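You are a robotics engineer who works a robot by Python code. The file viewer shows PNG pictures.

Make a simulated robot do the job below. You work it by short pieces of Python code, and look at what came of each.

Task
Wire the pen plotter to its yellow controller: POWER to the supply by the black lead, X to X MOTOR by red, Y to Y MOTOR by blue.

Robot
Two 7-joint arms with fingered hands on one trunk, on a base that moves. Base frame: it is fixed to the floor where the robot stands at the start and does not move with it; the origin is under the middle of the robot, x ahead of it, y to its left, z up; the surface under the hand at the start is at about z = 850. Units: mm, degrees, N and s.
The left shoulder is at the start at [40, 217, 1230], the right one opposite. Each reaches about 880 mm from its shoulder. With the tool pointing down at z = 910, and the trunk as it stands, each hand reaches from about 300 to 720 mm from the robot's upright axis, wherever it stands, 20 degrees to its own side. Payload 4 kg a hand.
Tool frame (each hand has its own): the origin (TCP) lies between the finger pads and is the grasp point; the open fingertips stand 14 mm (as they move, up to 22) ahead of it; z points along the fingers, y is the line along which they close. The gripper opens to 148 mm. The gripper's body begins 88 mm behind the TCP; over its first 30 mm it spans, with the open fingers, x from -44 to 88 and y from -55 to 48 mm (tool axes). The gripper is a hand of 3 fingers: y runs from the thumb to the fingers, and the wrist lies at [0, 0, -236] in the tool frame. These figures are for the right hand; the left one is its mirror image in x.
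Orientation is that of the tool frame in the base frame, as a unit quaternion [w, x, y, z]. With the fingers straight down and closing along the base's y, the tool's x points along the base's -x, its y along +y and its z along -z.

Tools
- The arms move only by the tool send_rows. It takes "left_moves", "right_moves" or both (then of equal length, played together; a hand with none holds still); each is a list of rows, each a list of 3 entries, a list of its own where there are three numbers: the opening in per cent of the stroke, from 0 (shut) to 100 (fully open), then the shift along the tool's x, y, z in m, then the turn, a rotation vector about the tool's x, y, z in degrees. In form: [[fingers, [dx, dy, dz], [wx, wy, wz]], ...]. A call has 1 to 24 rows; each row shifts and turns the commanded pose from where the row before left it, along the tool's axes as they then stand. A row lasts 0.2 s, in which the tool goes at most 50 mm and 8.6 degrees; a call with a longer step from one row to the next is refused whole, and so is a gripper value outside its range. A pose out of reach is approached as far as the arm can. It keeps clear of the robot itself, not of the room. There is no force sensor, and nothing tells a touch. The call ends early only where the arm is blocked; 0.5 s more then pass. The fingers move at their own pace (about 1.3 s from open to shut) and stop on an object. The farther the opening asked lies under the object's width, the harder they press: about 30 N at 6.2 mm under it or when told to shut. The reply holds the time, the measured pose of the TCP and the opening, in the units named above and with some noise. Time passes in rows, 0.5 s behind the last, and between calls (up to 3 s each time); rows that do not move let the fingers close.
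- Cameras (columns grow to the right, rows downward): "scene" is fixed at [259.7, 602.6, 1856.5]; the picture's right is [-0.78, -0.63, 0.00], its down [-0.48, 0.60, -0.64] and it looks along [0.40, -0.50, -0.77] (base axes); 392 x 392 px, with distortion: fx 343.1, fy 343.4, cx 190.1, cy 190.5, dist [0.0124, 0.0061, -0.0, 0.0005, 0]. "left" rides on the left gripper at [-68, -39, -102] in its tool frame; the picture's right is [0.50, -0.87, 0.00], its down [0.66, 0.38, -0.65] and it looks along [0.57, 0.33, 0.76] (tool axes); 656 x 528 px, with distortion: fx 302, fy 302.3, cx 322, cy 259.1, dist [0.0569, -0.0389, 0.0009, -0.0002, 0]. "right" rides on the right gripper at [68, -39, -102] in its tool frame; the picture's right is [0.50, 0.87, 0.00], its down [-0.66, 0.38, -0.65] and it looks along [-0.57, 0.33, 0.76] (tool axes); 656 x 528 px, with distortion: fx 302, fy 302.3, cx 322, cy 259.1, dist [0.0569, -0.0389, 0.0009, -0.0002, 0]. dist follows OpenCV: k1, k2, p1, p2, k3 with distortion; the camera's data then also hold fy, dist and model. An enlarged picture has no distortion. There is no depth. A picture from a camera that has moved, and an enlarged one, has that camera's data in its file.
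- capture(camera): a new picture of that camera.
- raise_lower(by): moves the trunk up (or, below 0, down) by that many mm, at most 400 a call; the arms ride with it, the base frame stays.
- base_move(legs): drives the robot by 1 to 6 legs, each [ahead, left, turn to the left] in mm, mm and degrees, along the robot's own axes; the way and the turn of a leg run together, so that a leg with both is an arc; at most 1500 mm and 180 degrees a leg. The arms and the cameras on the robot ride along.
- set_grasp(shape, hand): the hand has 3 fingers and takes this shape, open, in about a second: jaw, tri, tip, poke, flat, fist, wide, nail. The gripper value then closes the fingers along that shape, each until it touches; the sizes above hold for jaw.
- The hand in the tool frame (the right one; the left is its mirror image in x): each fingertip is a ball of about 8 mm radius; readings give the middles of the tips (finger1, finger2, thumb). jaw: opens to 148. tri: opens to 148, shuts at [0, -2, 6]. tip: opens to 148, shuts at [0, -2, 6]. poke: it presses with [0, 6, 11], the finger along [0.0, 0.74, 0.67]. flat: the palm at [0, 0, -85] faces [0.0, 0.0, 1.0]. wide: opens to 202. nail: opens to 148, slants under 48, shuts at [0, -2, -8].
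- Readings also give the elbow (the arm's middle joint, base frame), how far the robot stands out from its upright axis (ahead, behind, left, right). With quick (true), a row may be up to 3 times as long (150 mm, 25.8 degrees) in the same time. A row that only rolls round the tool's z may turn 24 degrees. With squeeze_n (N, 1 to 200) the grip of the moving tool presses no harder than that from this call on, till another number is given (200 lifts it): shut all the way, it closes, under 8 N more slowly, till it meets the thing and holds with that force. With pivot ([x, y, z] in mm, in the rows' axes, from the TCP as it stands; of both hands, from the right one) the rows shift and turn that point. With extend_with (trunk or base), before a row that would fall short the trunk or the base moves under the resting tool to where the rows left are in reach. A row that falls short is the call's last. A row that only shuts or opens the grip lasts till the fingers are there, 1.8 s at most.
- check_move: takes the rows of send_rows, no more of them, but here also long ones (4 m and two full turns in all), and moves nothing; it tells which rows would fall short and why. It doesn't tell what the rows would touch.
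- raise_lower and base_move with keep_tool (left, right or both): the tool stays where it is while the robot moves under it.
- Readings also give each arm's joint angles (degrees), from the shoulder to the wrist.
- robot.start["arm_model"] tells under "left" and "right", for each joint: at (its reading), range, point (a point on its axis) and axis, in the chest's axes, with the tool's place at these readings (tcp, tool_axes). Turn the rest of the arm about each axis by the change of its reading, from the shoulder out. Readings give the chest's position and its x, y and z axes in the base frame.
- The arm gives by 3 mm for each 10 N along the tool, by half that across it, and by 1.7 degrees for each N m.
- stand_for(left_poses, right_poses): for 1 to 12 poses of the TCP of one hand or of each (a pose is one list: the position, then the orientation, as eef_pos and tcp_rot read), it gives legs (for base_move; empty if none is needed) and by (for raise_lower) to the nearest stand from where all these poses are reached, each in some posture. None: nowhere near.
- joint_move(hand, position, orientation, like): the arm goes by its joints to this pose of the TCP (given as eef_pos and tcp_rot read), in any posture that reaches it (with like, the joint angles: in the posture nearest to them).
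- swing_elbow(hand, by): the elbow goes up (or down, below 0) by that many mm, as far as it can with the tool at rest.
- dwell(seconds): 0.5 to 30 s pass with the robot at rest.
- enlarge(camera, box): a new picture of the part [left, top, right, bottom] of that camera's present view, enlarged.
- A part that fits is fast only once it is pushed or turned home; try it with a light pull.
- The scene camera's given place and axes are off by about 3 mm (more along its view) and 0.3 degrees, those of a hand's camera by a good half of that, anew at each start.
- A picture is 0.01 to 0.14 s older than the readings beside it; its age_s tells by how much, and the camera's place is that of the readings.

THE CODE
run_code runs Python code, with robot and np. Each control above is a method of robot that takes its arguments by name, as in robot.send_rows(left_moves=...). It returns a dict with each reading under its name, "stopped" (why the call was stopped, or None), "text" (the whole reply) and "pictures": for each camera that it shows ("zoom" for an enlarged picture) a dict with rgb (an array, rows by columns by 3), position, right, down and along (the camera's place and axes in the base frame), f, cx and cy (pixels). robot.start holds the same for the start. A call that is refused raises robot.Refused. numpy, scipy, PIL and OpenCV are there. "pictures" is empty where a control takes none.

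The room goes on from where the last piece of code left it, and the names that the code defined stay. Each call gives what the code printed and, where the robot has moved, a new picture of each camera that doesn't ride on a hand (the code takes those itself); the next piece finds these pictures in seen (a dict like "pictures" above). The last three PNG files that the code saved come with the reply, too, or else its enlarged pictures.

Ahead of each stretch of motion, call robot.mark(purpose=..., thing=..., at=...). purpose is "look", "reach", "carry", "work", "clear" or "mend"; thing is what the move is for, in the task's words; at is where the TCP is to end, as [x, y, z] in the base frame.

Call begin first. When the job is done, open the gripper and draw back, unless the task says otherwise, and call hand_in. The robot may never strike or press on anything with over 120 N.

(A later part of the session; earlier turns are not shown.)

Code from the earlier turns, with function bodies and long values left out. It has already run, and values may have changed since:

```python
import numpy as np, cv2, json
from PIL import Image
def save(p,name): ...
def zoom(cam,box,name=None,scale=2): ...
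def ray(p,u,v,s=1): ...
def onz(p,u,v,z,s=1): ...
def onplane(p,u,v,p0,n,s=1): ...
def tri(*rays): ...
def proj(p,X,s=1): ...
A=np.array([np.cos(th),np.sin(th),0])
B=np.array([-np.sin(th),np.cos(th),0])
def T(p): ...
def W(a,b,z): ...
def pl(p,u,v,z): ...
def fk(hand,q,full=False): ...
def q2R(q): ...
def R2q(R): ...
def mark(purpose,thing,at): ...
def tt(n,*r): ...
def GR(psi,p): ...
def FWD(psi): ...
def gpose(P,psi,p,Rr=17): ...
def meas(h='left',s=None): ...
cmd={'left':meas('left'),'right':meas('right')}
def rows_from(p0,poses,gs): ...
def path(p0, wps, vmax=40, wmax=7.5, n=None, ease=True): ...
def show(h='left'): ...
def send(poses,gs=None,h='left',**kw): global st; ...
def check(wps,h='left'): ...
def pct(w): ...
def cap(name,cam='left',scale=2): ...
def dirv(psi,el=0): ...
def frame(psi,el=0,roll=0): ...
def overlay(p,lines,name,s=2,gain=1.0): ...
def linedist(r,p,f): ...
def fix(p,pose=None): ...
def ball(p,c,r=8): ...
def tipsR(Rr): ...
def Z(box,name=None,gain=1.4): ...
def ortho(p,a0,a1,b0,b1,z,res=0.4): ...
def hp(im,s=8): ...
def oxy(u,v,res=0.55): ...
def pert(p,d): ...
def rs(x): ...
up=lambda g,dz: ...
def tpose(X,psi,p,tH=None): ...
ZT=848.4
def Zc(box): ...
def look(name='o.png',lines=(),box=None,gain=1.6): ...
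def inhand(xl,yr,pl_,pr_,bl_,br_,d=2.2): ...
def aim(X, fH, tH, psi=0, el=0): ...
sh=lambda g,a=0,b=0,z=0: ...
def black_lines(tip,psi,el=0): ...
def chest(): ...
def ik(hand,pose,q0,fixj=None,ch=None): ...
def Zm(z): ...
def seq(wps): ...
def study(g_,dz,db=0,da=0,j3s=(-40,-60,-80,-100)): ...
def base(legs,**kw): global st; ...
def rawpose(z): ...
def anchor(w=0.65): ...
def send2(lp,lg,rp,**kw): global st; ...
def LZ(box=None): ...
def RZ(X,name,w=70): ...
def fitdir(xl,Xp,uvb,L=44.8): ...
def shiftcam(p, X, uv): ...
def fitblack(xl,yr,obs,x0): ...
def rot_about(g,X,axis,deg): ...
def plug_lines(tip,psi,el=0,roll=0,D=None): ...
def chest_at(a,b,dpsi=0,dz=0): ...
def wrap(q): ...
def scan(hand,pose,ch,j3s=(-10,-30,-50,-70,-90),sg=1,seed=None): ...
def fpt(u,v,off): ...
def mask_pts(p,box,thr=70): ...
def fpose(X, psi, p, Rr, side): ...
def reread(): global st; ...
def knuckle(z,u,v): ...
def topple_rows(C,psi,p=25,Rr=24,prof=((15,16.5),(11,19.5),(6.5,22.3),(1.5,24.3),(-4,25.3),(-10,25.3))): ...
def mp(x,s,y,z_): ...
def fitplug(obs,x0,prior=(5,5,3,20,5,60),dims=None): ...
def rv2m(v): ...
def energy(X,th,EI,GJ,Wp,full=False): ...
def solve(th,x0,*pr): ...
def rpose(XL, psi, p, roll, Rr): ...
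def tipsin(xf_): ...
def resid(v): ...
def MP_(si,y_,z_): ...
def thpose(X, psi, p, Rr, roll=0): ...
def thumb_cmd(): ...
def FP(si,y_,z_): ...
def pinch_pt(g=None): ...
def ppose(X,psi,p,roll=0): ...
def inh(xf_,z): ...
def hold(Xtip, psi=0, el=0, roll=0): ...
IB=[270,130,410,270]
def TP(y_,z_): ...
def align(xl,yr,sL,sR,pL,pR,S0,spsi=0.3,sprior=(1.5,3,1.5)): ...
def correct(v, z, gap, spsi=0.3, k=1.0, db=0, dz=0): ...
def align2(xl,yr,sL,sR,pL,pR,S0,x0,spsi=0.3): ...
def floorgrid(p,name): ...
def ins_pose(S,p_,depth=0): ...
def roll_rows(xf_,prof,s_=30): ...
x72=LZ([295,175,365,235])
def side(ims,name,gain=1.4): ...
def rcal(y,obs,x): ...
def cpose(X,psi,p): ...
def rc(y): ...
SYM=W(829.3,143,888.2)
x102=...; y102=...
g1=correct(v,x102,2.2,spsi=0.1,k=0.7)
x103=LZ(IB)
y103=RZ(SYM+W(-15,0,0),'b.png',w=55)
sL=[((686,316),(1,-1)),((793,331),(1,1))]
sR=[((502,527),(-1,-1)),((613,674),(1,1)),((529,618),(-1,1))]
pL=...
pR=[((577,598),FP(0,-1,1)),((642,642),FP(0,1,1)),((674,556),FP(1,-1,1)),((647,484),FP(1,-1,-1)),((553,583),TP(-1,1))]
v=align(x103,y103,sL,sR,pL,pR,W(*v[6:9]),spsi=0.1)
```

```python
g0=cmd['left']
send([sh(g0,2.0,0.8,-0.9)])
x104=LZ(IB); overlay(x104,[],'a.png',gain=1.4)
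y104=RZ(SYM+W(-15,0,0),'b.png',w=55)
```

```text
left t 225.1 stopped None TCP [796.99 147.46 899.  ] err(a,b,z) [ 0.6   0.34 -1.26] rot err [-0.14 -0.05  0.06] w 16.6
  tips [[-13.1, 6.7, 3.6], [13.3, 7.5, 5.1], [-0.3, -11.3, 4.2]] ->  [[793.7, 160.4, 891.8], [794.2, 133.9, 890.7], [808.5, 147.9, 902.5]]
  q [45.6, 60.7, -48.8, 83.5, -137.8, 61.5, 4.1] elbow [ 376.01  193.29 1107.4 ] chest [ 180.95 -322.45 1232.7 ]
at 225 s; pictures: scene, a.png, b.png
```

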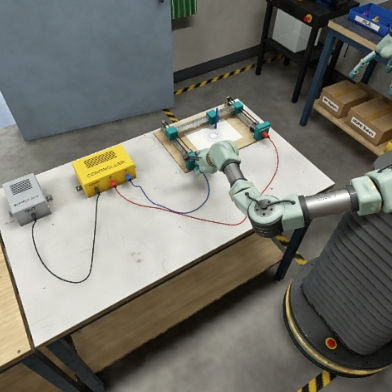

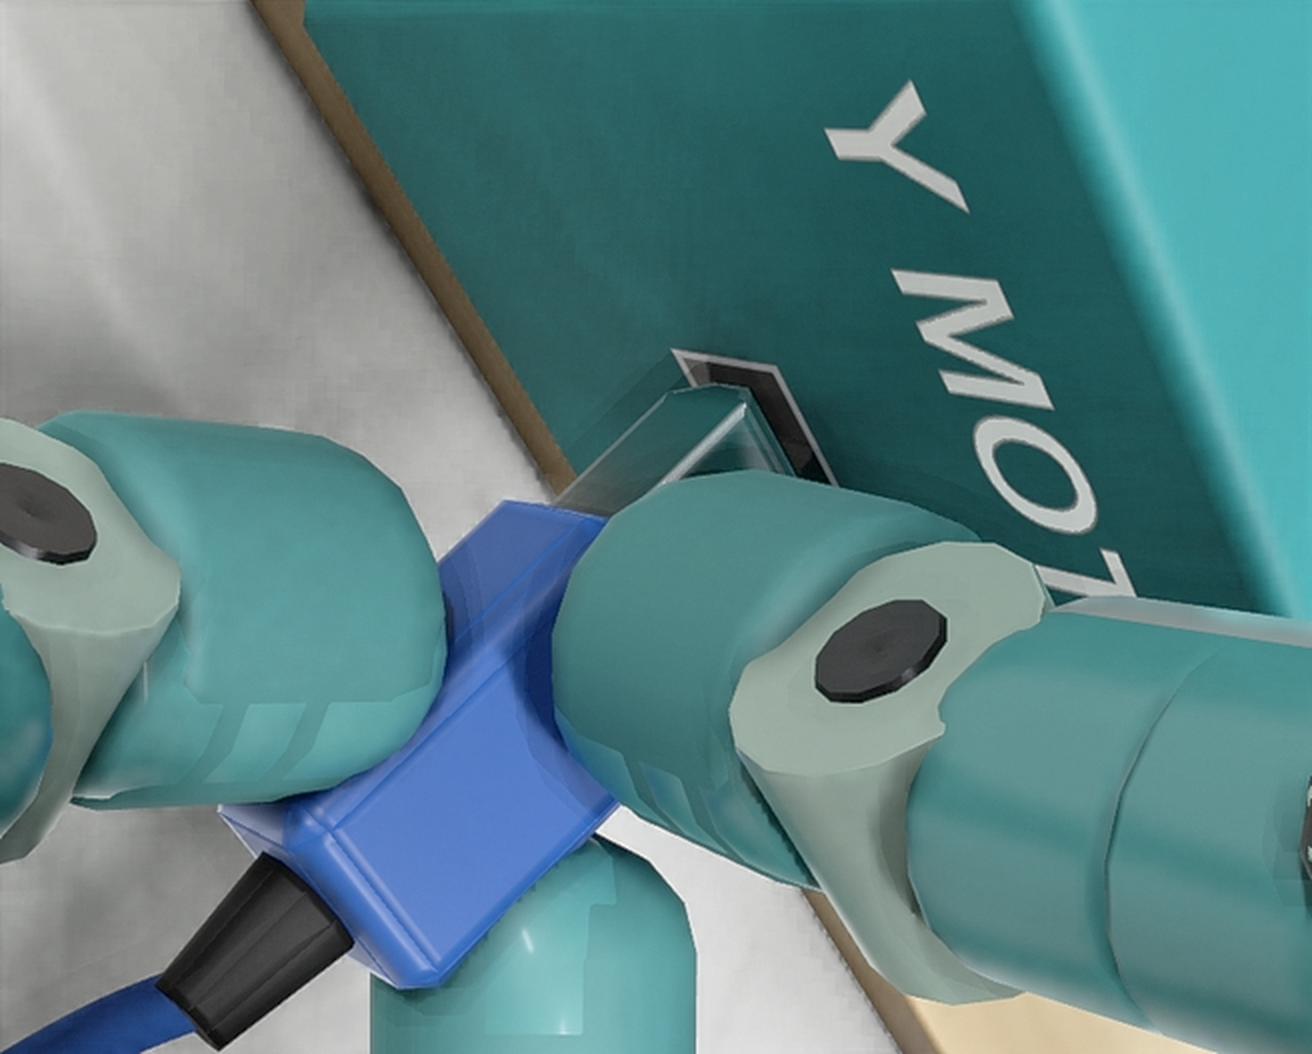

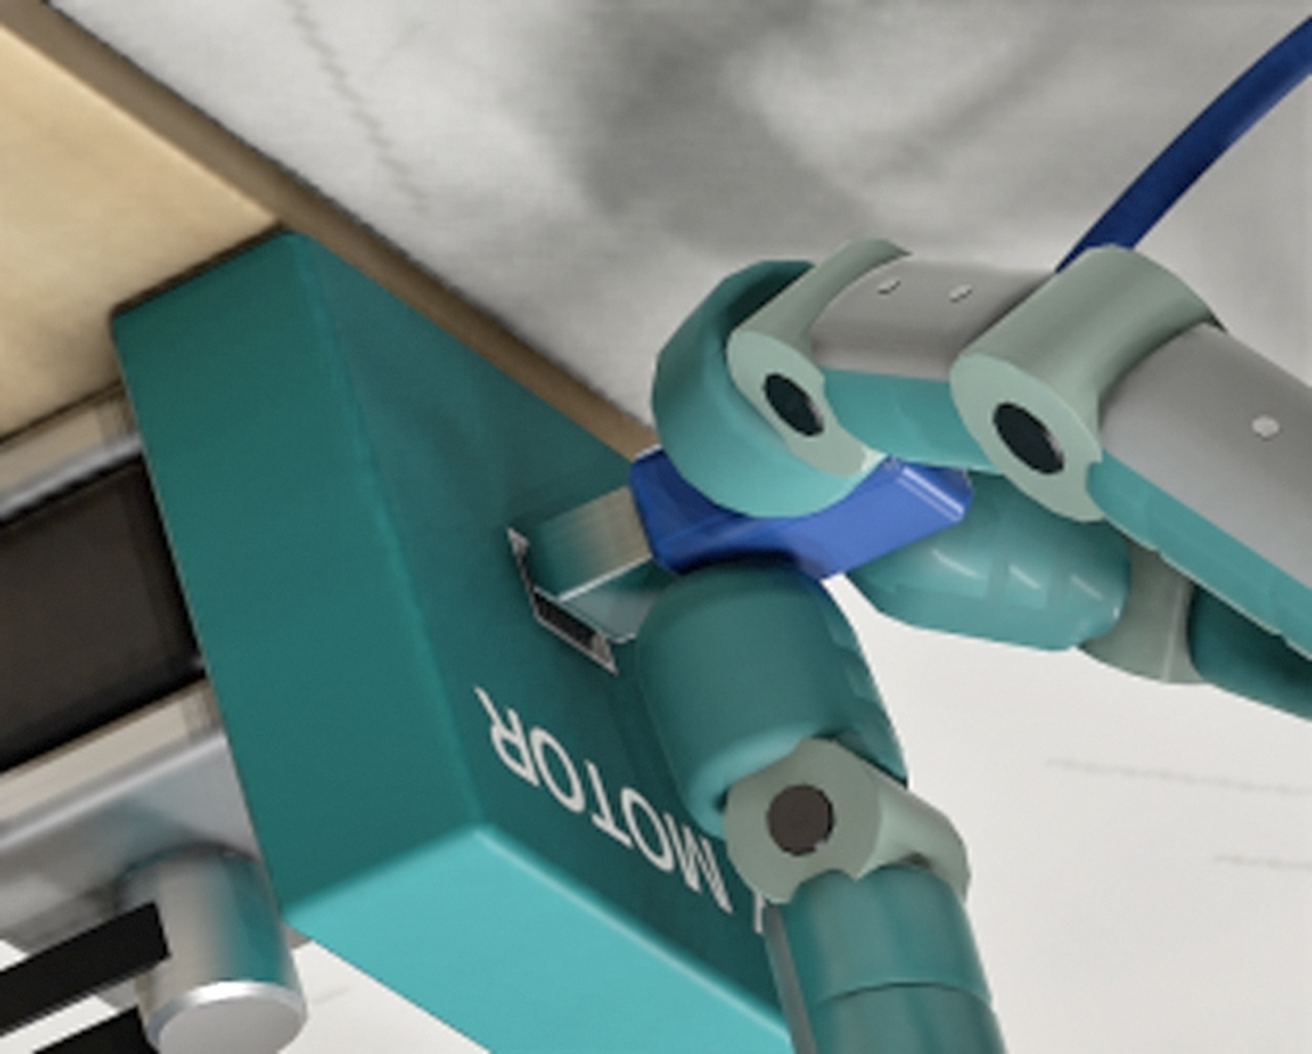

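```python
sL=[((670,349),(1,-1)),((776,365),(1,1))]
sR=[((506,527),(-1,-1)),((617,674),(1,1)),((533,618),(-1,1))]
pL=[q for q in pL if q[1] not in (TP(1,-1),TP(1,1))]
pR=[((558,601),FP(0,-1,1)),((623,645),FP(0,1,1)),((654,559),FP(1,-1,1)),((627,487),FP(1,-1,-1)),((534,586),TP(-1,1))]
v=align(x104,y104,sL,sR,pL,pR,W(*v[6:9]),spsi=0.1)
d=v[:3]-v[6:9]
if abs(d[1])<0.5 and abs(d[2])<0.8:
    g0=cmd['left']
    send([sh(g0,2.4,-0.6*d[1],-0.5*d[2]),sh(g0,5.2,-0.7*d[1],-0.6*d[2]),sh(g0,7.7,-0.7*d[1],-0.6*d[2])],squeeze_n=18)
    x105=LZ(IB); overlay(x105,[],'a.png',gain=1.4)
    y105=RZ(SYM+W(-15,0,0),'b.png',w=55)
```

```text
plug [828.7 146.3 887.5   0.7   0.5  -0.1] socket [828.8 146.4 887.5] tip - socket [-0.04 -0.13  0.01] rms 0.78
  res [0, -1, 1, 1, -1, 2, 0, 0, -2, 3, -4, 4, 0, -7, 4, 0, -1, -4, -3, -1, 6, 3, -1, 0, 0, 0, -2, -4, 1, 0, -2, 6]
left t 226.4 stopped None TCP [801.69 146.   899.7 ] err(a,b,z) [-2.4  -1.2  -0.55] rot err [-0.15  0.31 -0.09] w 16.2
  tips [[-12.1, 6.8, 3.8], [12.4, 7.5, 4.4], [0.2, -9.8, 4.3]] ->  [[798.4, 157.9, 892.3], [798.4, 133.4, 892.0], [812.1, 145.9, 902.1]]
  q [46.7, 59.7, -49.1, 81.7, -137.5, 62.0, 2.7] elbow [ 381.28  193.75 1109.3 ] chest [ 179.6 -323.7 1232.2]
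at 226 s; pictures: scene, a.png, b.png
```

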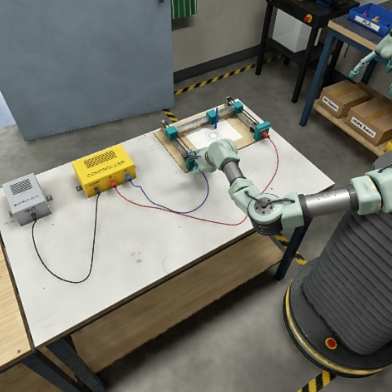

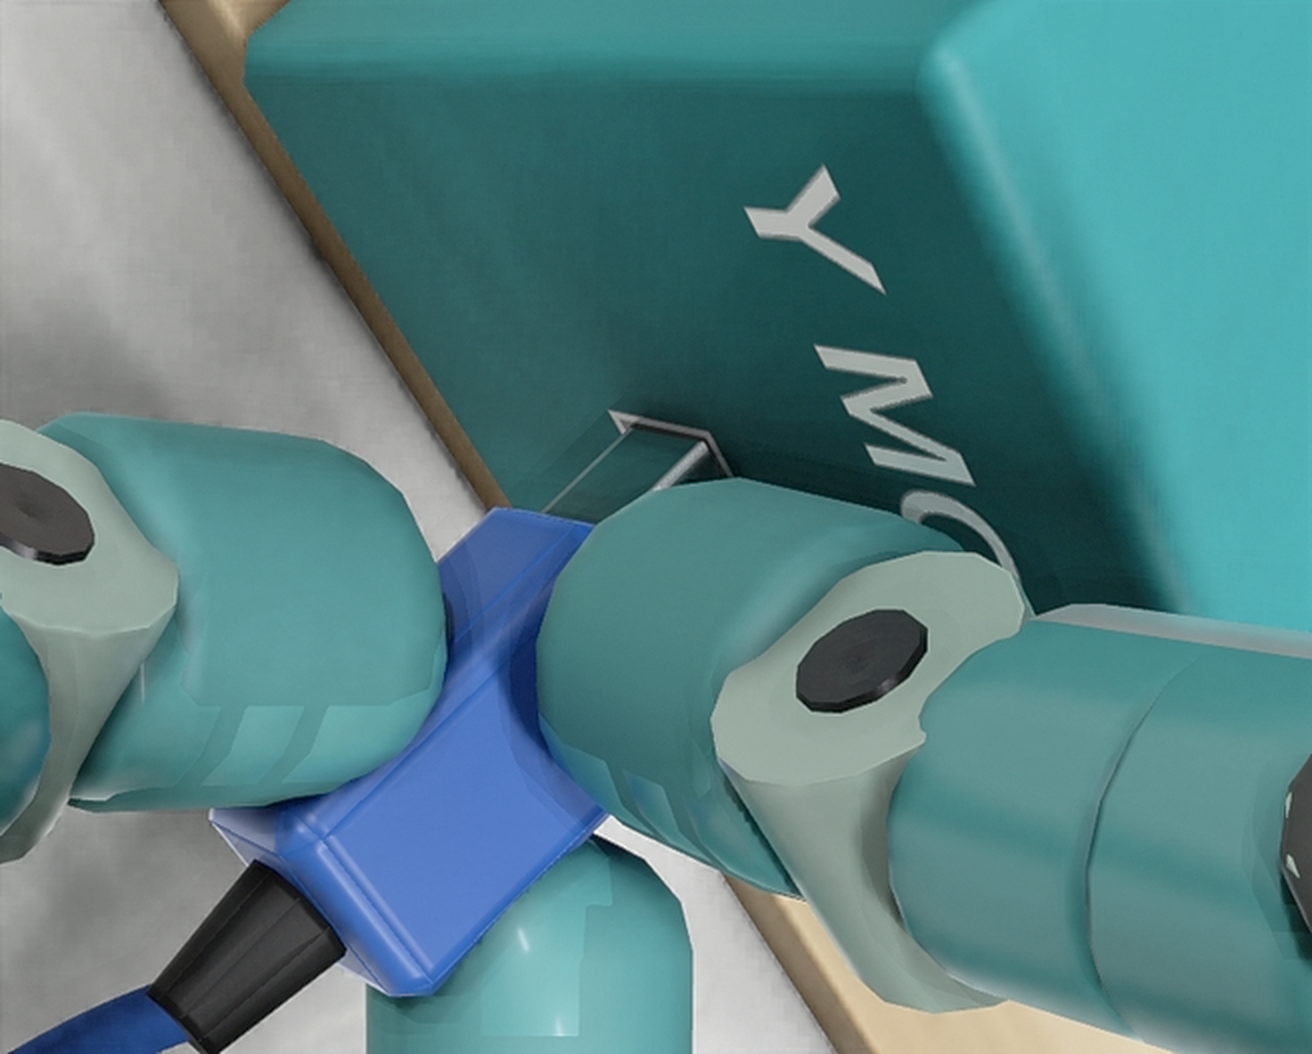

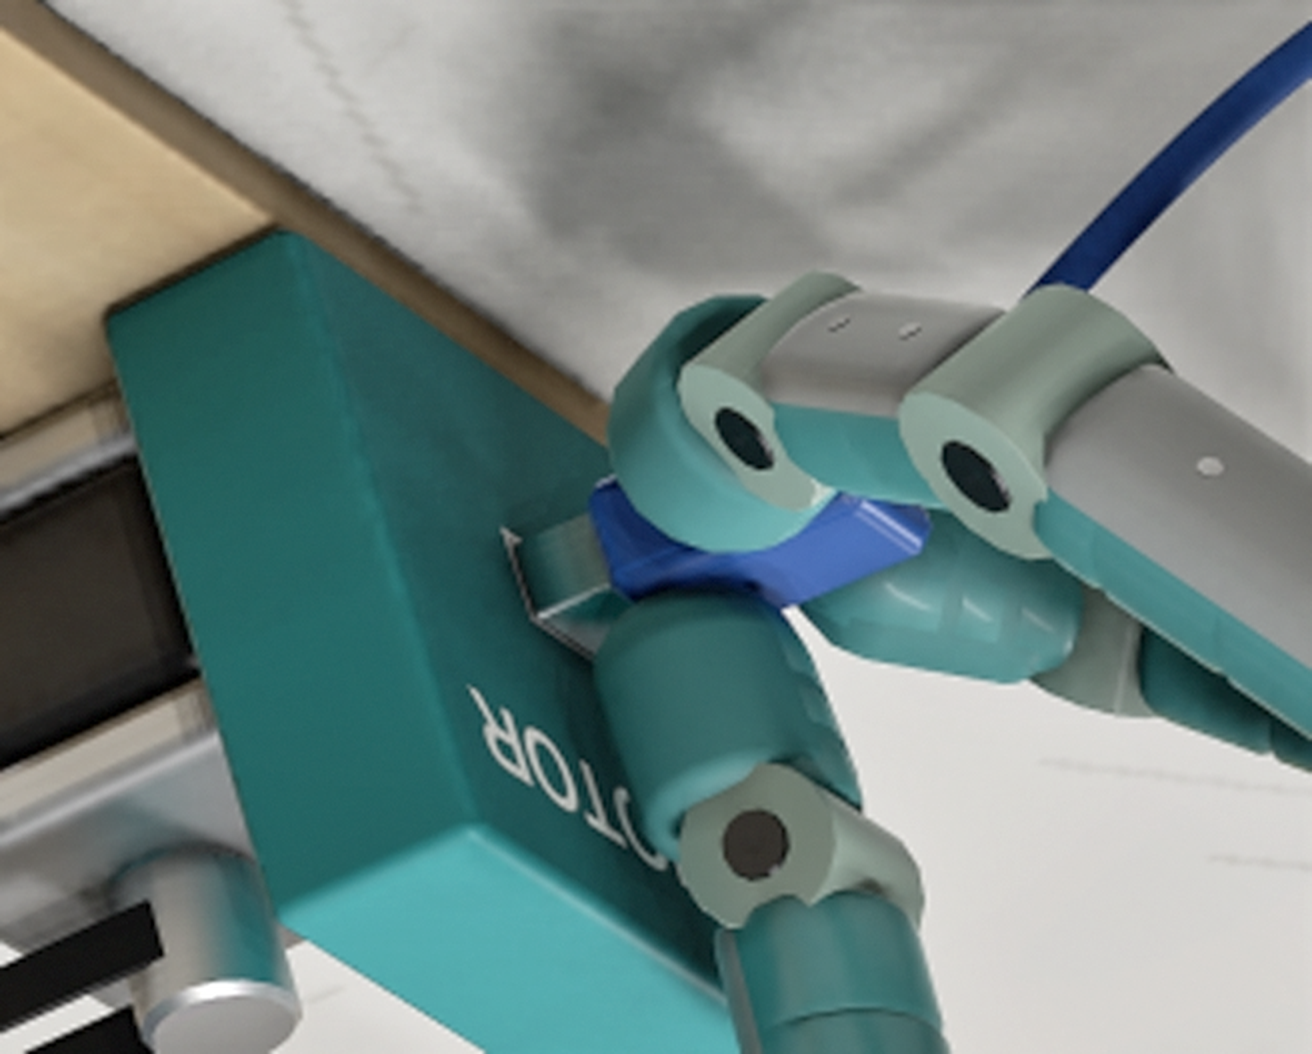

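```python
g0=cmd['left']; Xp=g0[0]+g0[1]@np.array([0,7.5,5.])
ps=[sh(rot_about(g0,Xp,B,-dp),da,0.1,dz) for dp,da,dz in [(3,1.3,0.7),(8,2.8,1.9),(13,4.5,3.1),(17,6.5,4.1),(17,9.5,4.4)]]
r=check(ps)
send(ps,squeeze_n=22)
x106=LZ(IB); overlay(x106,[],'a.png',gain=1.4)
y106=RZ(SYM+W(-15,0,0),'b.png',w=55)
```

```text
every row is in reach
left fingertips at the last pose, as now bent (base frame): [[815.0, -133.0, 897.0], [807.0, -157.0, 897.0], [821.0, -148.0, 911.0]]
left t 228.0 stopped None TCP [806.03 147.51 902.7 ] err(a,b,z) [-4.94  0.21 -2.45] rot err [-0.26  1.07  0.12] w 17.1
  tips [[-11.7, 6.0, 3.5], [13.2, 6.1, 3.3], [-0.6, -2.4, -1.3]] ->  [[805.2, 159.0, 895.5], [805.0, 134.1, 896.2], [806.4, 148.2, 905.4]]
  q [31.8, 61.0, -39.5, 87.8, -146.6, 40.8, 18.8] elbow [ 344.54  199.3  1080.2 ] chest [ 179.76 -322.14 1232.3 ]
at 228 s; pictures: scene, a.png, b.png
```

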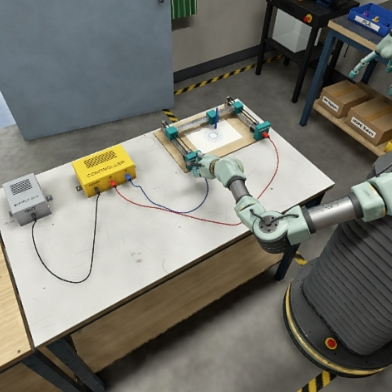

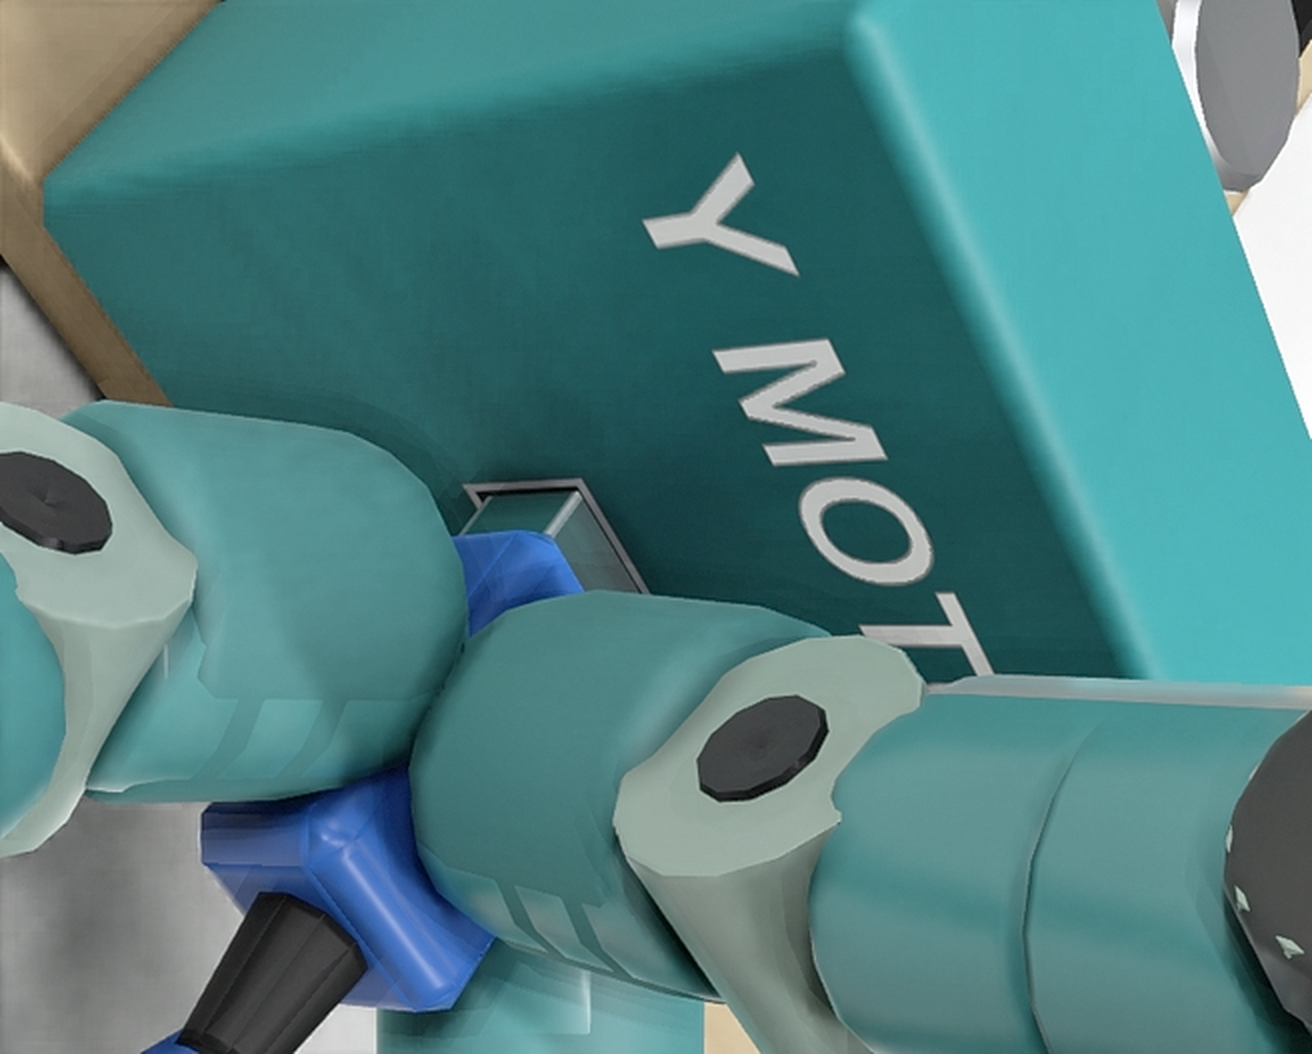

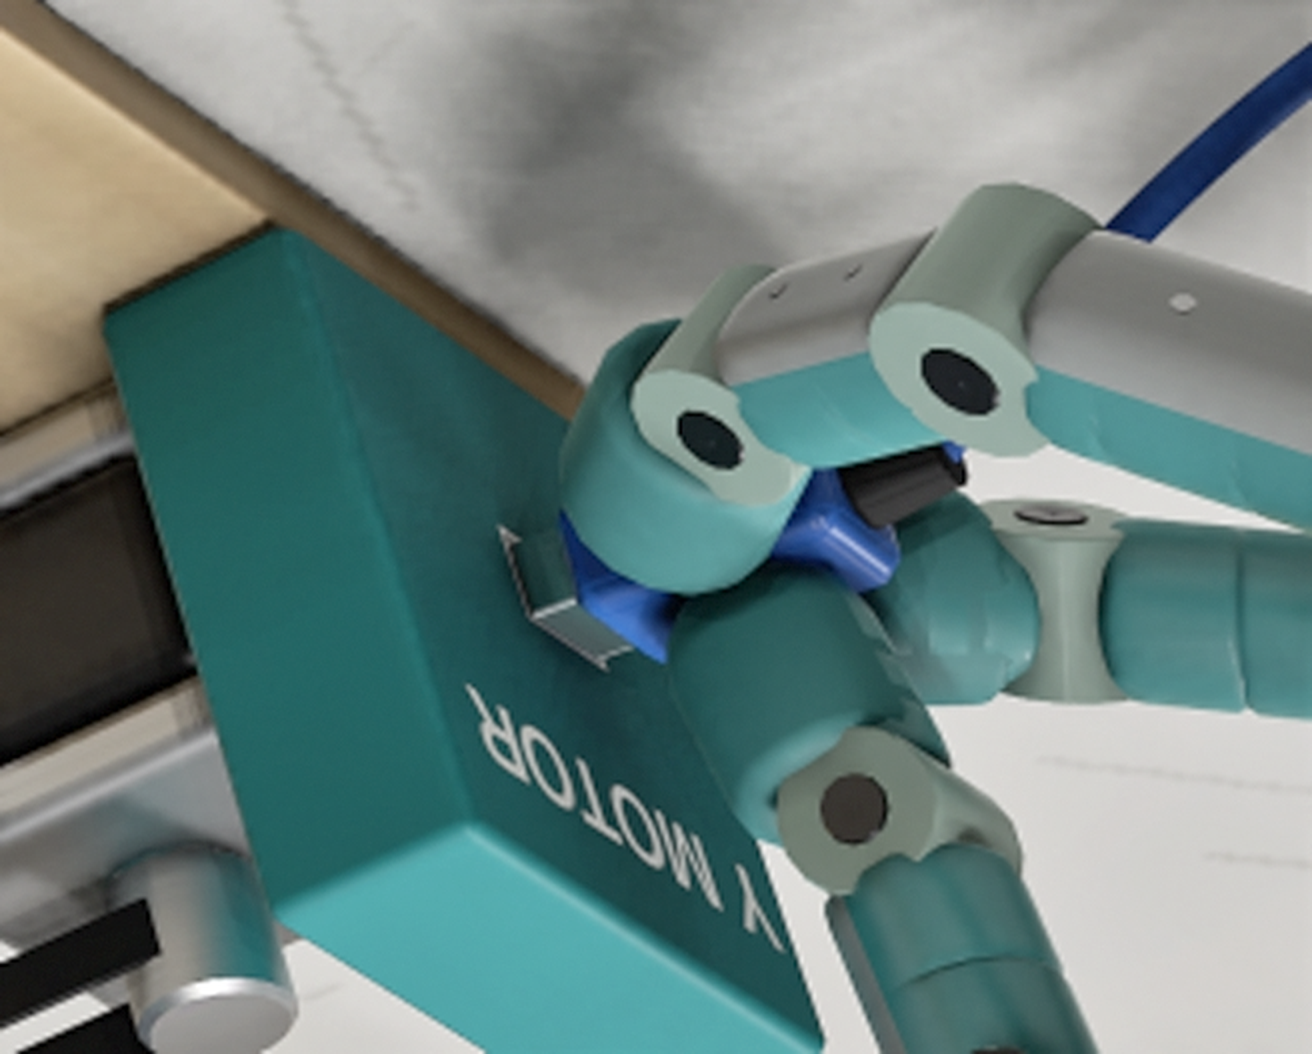

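```python
sL=[((463,484),(1,-1)),((582,479),(1,1))]
sR=[((497,523),(-1,-1)),((524,614),(-1,1)),((608,671),(1,1))]
pL=[((548,533),FP(1,1,1)),((466,533),FP(1,1,-1)),((352,843),(38,5.7,6.1)),((456,988),(38,-5.7,6.1))]
pR=[((579,600),FP(1,-1,1)),((955,467),FP(2,0,0))]
v2=align2(x106,y106,sL,sR,pL,pR,W(*v[6:9]),[837,146.4,887.5,0,0,0],spsi=0.1)
tipsin(v2[:6]); _=inh(v2[:6],x106)
```

```text
plug [836.4 147.3 890.4  -1.7  -3.5   1.6] socket [828.3 147.2 889.9] tip - socket [8.15 0.19 0.53] rms 1.03
L plug frame: back 31.8 left 10.8 up 2.9 | level: x 10.8 h 47.1 (axis h 43.9)
R plug frame: back 31.3 left -14.0 up 4.3 | level: x -14.1 h 47.8 (axis h 43.9)
T plug frame: back 30.8 left 0.3 up 13.1 | level: x -0.0 h 57.0 (axis h 43.9)
in hand: tip [-0.1 -9.3 31.2] f [ 0.03 -0.55  0.83] l [-1.   -0.06 -0.  ] rel pitch 56.5
at 228 s; pictures: none, as the robot has not moved
```

```python
g0=cmd['left']
send([sh(g0,0.8,-0.3,-1.3),sh(g0,2.8,-0.5,-1.8),sh(g0,5,-0.5,-1.8),sh(g0,7.0,-0.5,-1.8)])
x107=LZ([295,175,365,235]); side([x107,x72],'a.png')
y107=RZ(SYM+W(-15,0,0),'b.png',w=55)
```

```text
left t 229.2 stopped None TCP [812.15 147.12 901.5 ] err(a,b,z) [-5.82  0.32 -1.85] rot err [-0.21  1.04  0.03] w 16.8
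  tips [[-12.5, 7.0, 4.2], [11.8, 7.1, 3.8], [-0.2, -0.7, -1.8]] ->  [[811.3, 159.4, 893.1], [810.9, 135.1, 893.8], [811.1, 147.4, 903.1]]
  q [33.0, 60.0, -40.0, 86.1, -146.0, 40.8, 17.6] elbow [ 347.41  195.88 1080.1 ] chest [ 178.72 -323.92 1232.3 ]
at 229 s; pictures: scene, a.png, b.png
```

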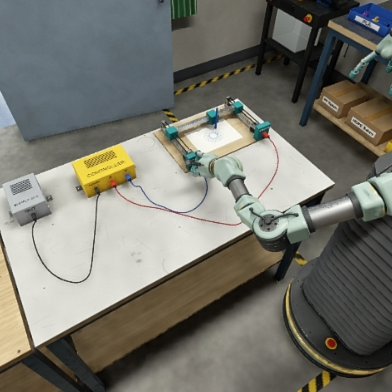

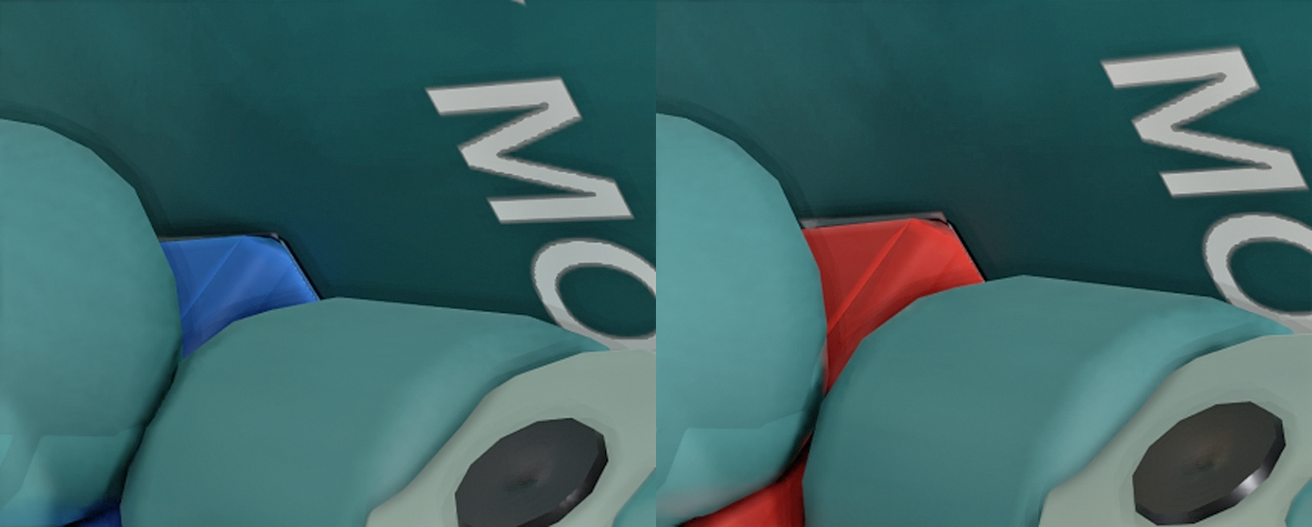

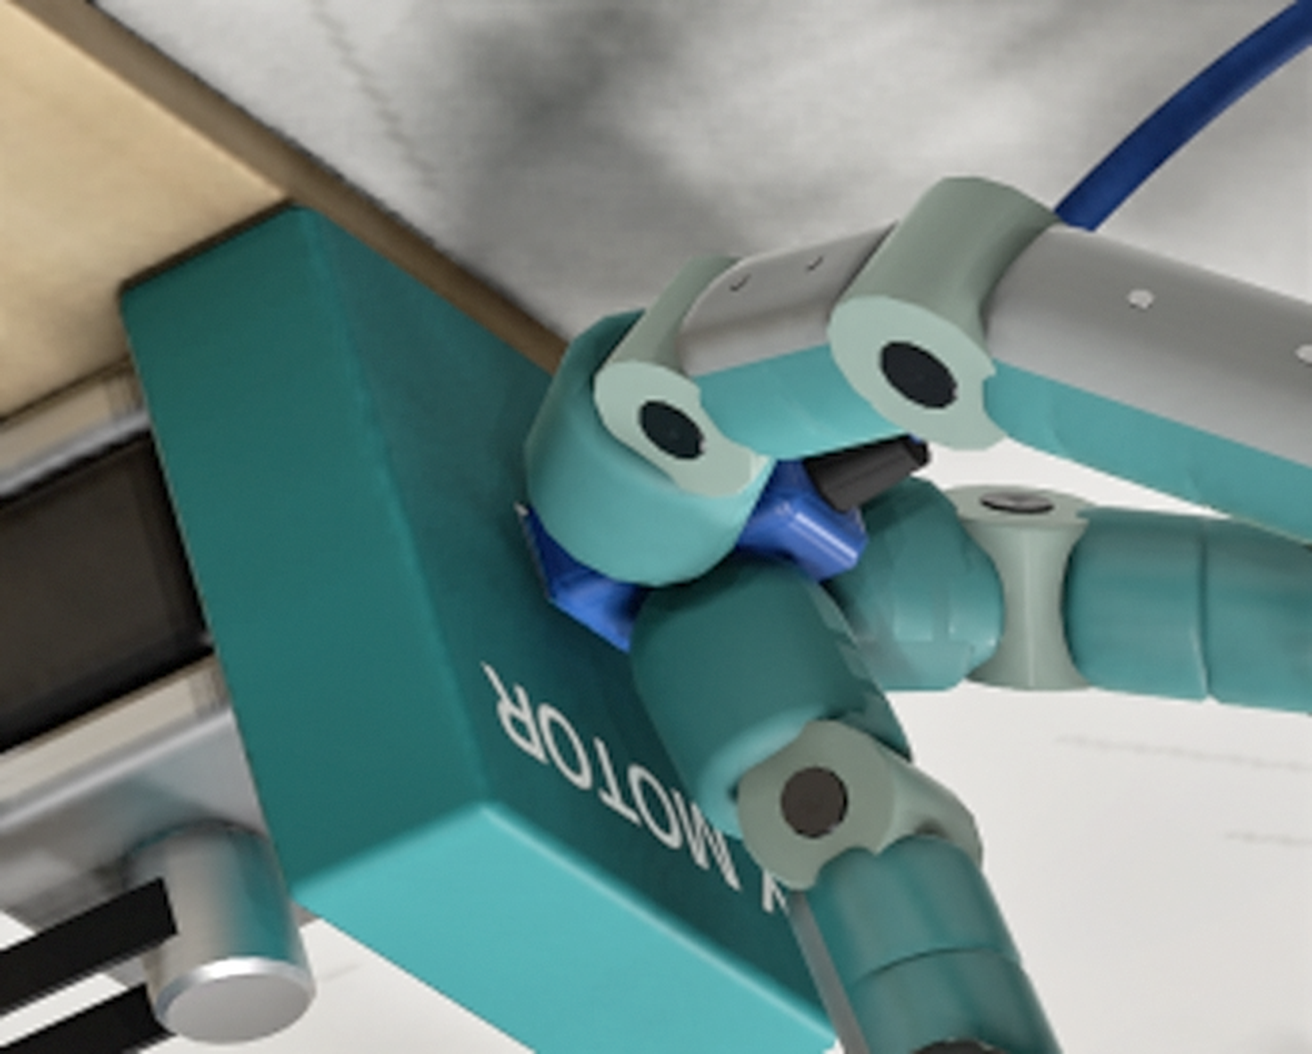

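```python
g0=cmd['left']
send([sh(g0,1.8,0,0),sh(g0,1.8,0,0)])
x108=LZ([295,175,365,235])
send([sh(g0,-4.5,0,-1.0),sh(g0,-9.8,0,-2.0)])
x109=LZ([295,175,365,235]); side([x107,x108,x109],'a.png')
y109=RZ(SYM+W(-15,0,0),'b.png',w=55)
```

```text
left t 229.7 stopped None TCP [812.56 147.17 901.4 ] err(a,b,z) [-7.21  0.36 -1.95] rot err [-0.29  1.03  0.18] w 17.2
  tips [[-12.6, 6.1, 3.8], [11.8, 7.1, 3.8], [-0.2, -0.7, -1.8]] ->  [[811.9, 159.6, 893.9], [811.4, 135.2, 893.7], [811.5, 147.4, 903.0]]
  q [33.2, 59.9, -40.1, 85.8, -145.8, 40.8, 17.3] elbow [ 350.95  197.84 1081.3 ] chest [ 178.21 -324.   1232.4 ]
left t 230.7 stopped None TCP [809.25 146.9  899.8 ] err(a,b,z) [ 1.08  0.09 -1.55] rot err [-0.27  0.33  0.05] w 16.4
  tips [[-13.4, 3.7, 3.8], [13.3, 4.7, 3.9], [0.3, -2.6, -2.5]] ->  [[810.1, 160.2, 894.2], [809.6, 133.4, 894.0], [808.8, 146.7, 903.4]]
  q [31.2, 60.6, -38.8, 87.6, -147.5, 40.0, 19.3] elbow [ 344.05  200.61 1079.4 ] chest [ 180.99 -322.01 1232.9 ]
at 231 s; pictures: scene, a.png, b.png
```

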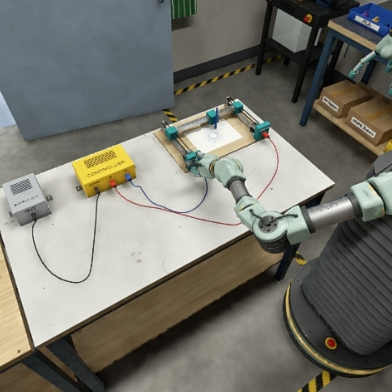

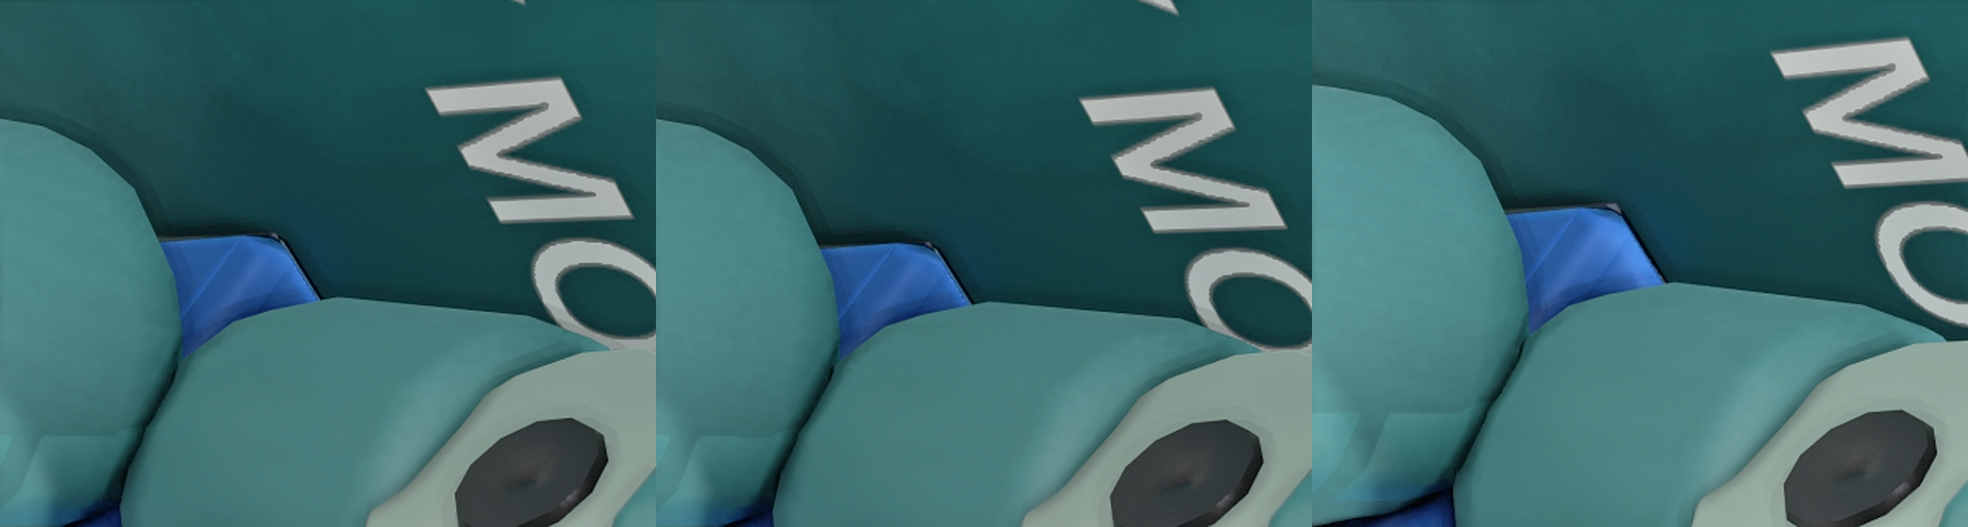

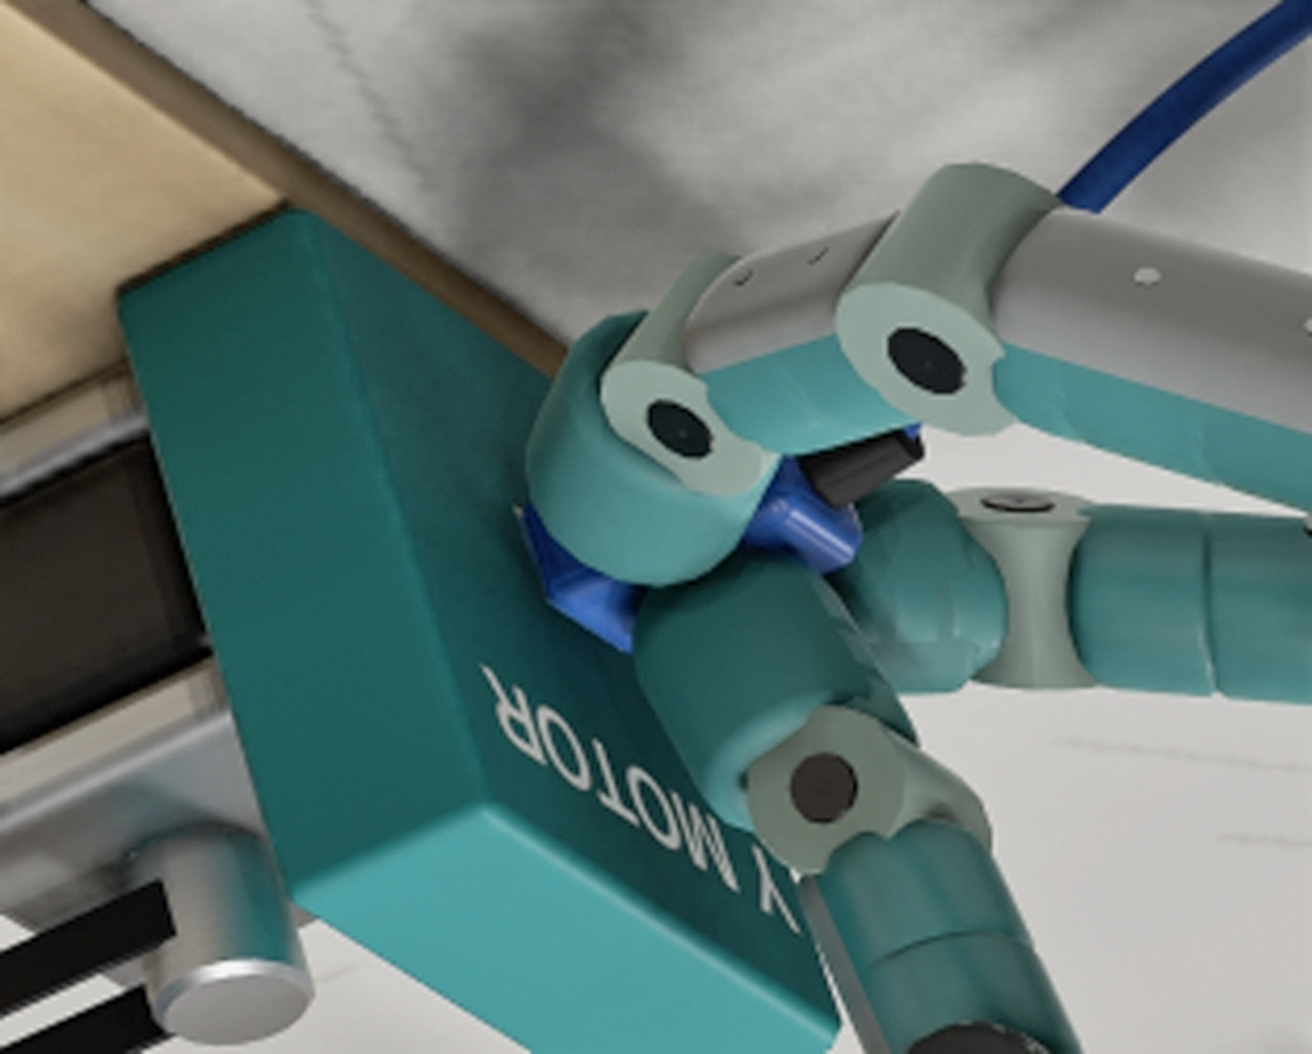

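```python
g0=cmd['left']
rel=[sh(g0,1.0,0,0),sh(g0,-6,0,7),sh(g0,-20,0,24)]
gE=(W(650,175,1070),GR(-12,35))
ps=rel+path(rel[-1],[(W(745,152,975),GR(-3,48)),gE],vmax=38,wmax=6,ease=False)
ps=ps[:-1]+path(ps[-2],[ps[-1]],n=2,ease=False)
gs=[pct(20),pct(25),pct(25),pct(28),pct(50),pct(75),pct(100),pct(125)]+[100]*(len(ps)-8)
r=check(ps); print(len(ps))
if 'every row' in r['text']:
    mark('clear','blue lead at Y MOTOR',gE[0])
    send(ps,gs,squeeze_n=200)
    def sz(X,w=34):
        p=robot.capture(camera='scene')['pictures']['scene']; u,v_=proj(p,X)[0]
        return zoom('scene',[u-w/2,v_-w/2,u+w/2,v_+w/2])
    ims=[zoom('scene',[15,190,55,230]),zoom('scene',[85,160,145,220]),zoom('scene',[178,142,218,182]),zoom('scene',[246,113,286,153])]
    a=np.concatenate([np.concatenate([ims[0]['rgb'],ims[1]['rgb']],1),np.concatenate([ims[2]['rgb'],ims[3]['rgb']],1)],0)
    Image.fromarray(a).resize((1400,1400),Image.LANCZOS).save('a.png')
    sc=cap('b.png','scene',scale=3)
```

```text
every row is in reach
left fingertips at the last pose, as now bent (base frame): [[677.0, -51.0, 1065.0], [662.0, -72.0, 1064.0], [672.0, -63.0, 1073.0]]
10
left t 233.4 stopped None TCP [ 651.16  174.95 1070.6 ] err(a,b,z) [ 1.16 -0.05  0.6 ] rot err [-0.1   0.17 -0.1 ] w 146.5
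  tips [[-71.1, 41.4, 6.3], [71.4, 40.5, 5.6], [0.3, -82.9, 5.6]] ->  [[636.4, 250.8, 1041.6], [606.8, 111.4, 1043.0], [720.8, 159.8, 1113.4]]
  q [39.2, 92.2, -34.6, 108.3, -109.7, 69.3, -12.7] elbow [ 243.69  256.75 1246.6 ] chest [ 180.32 -322.79 1231.9 ]
at 233 s; pictures: scene, a.png, b.png
```

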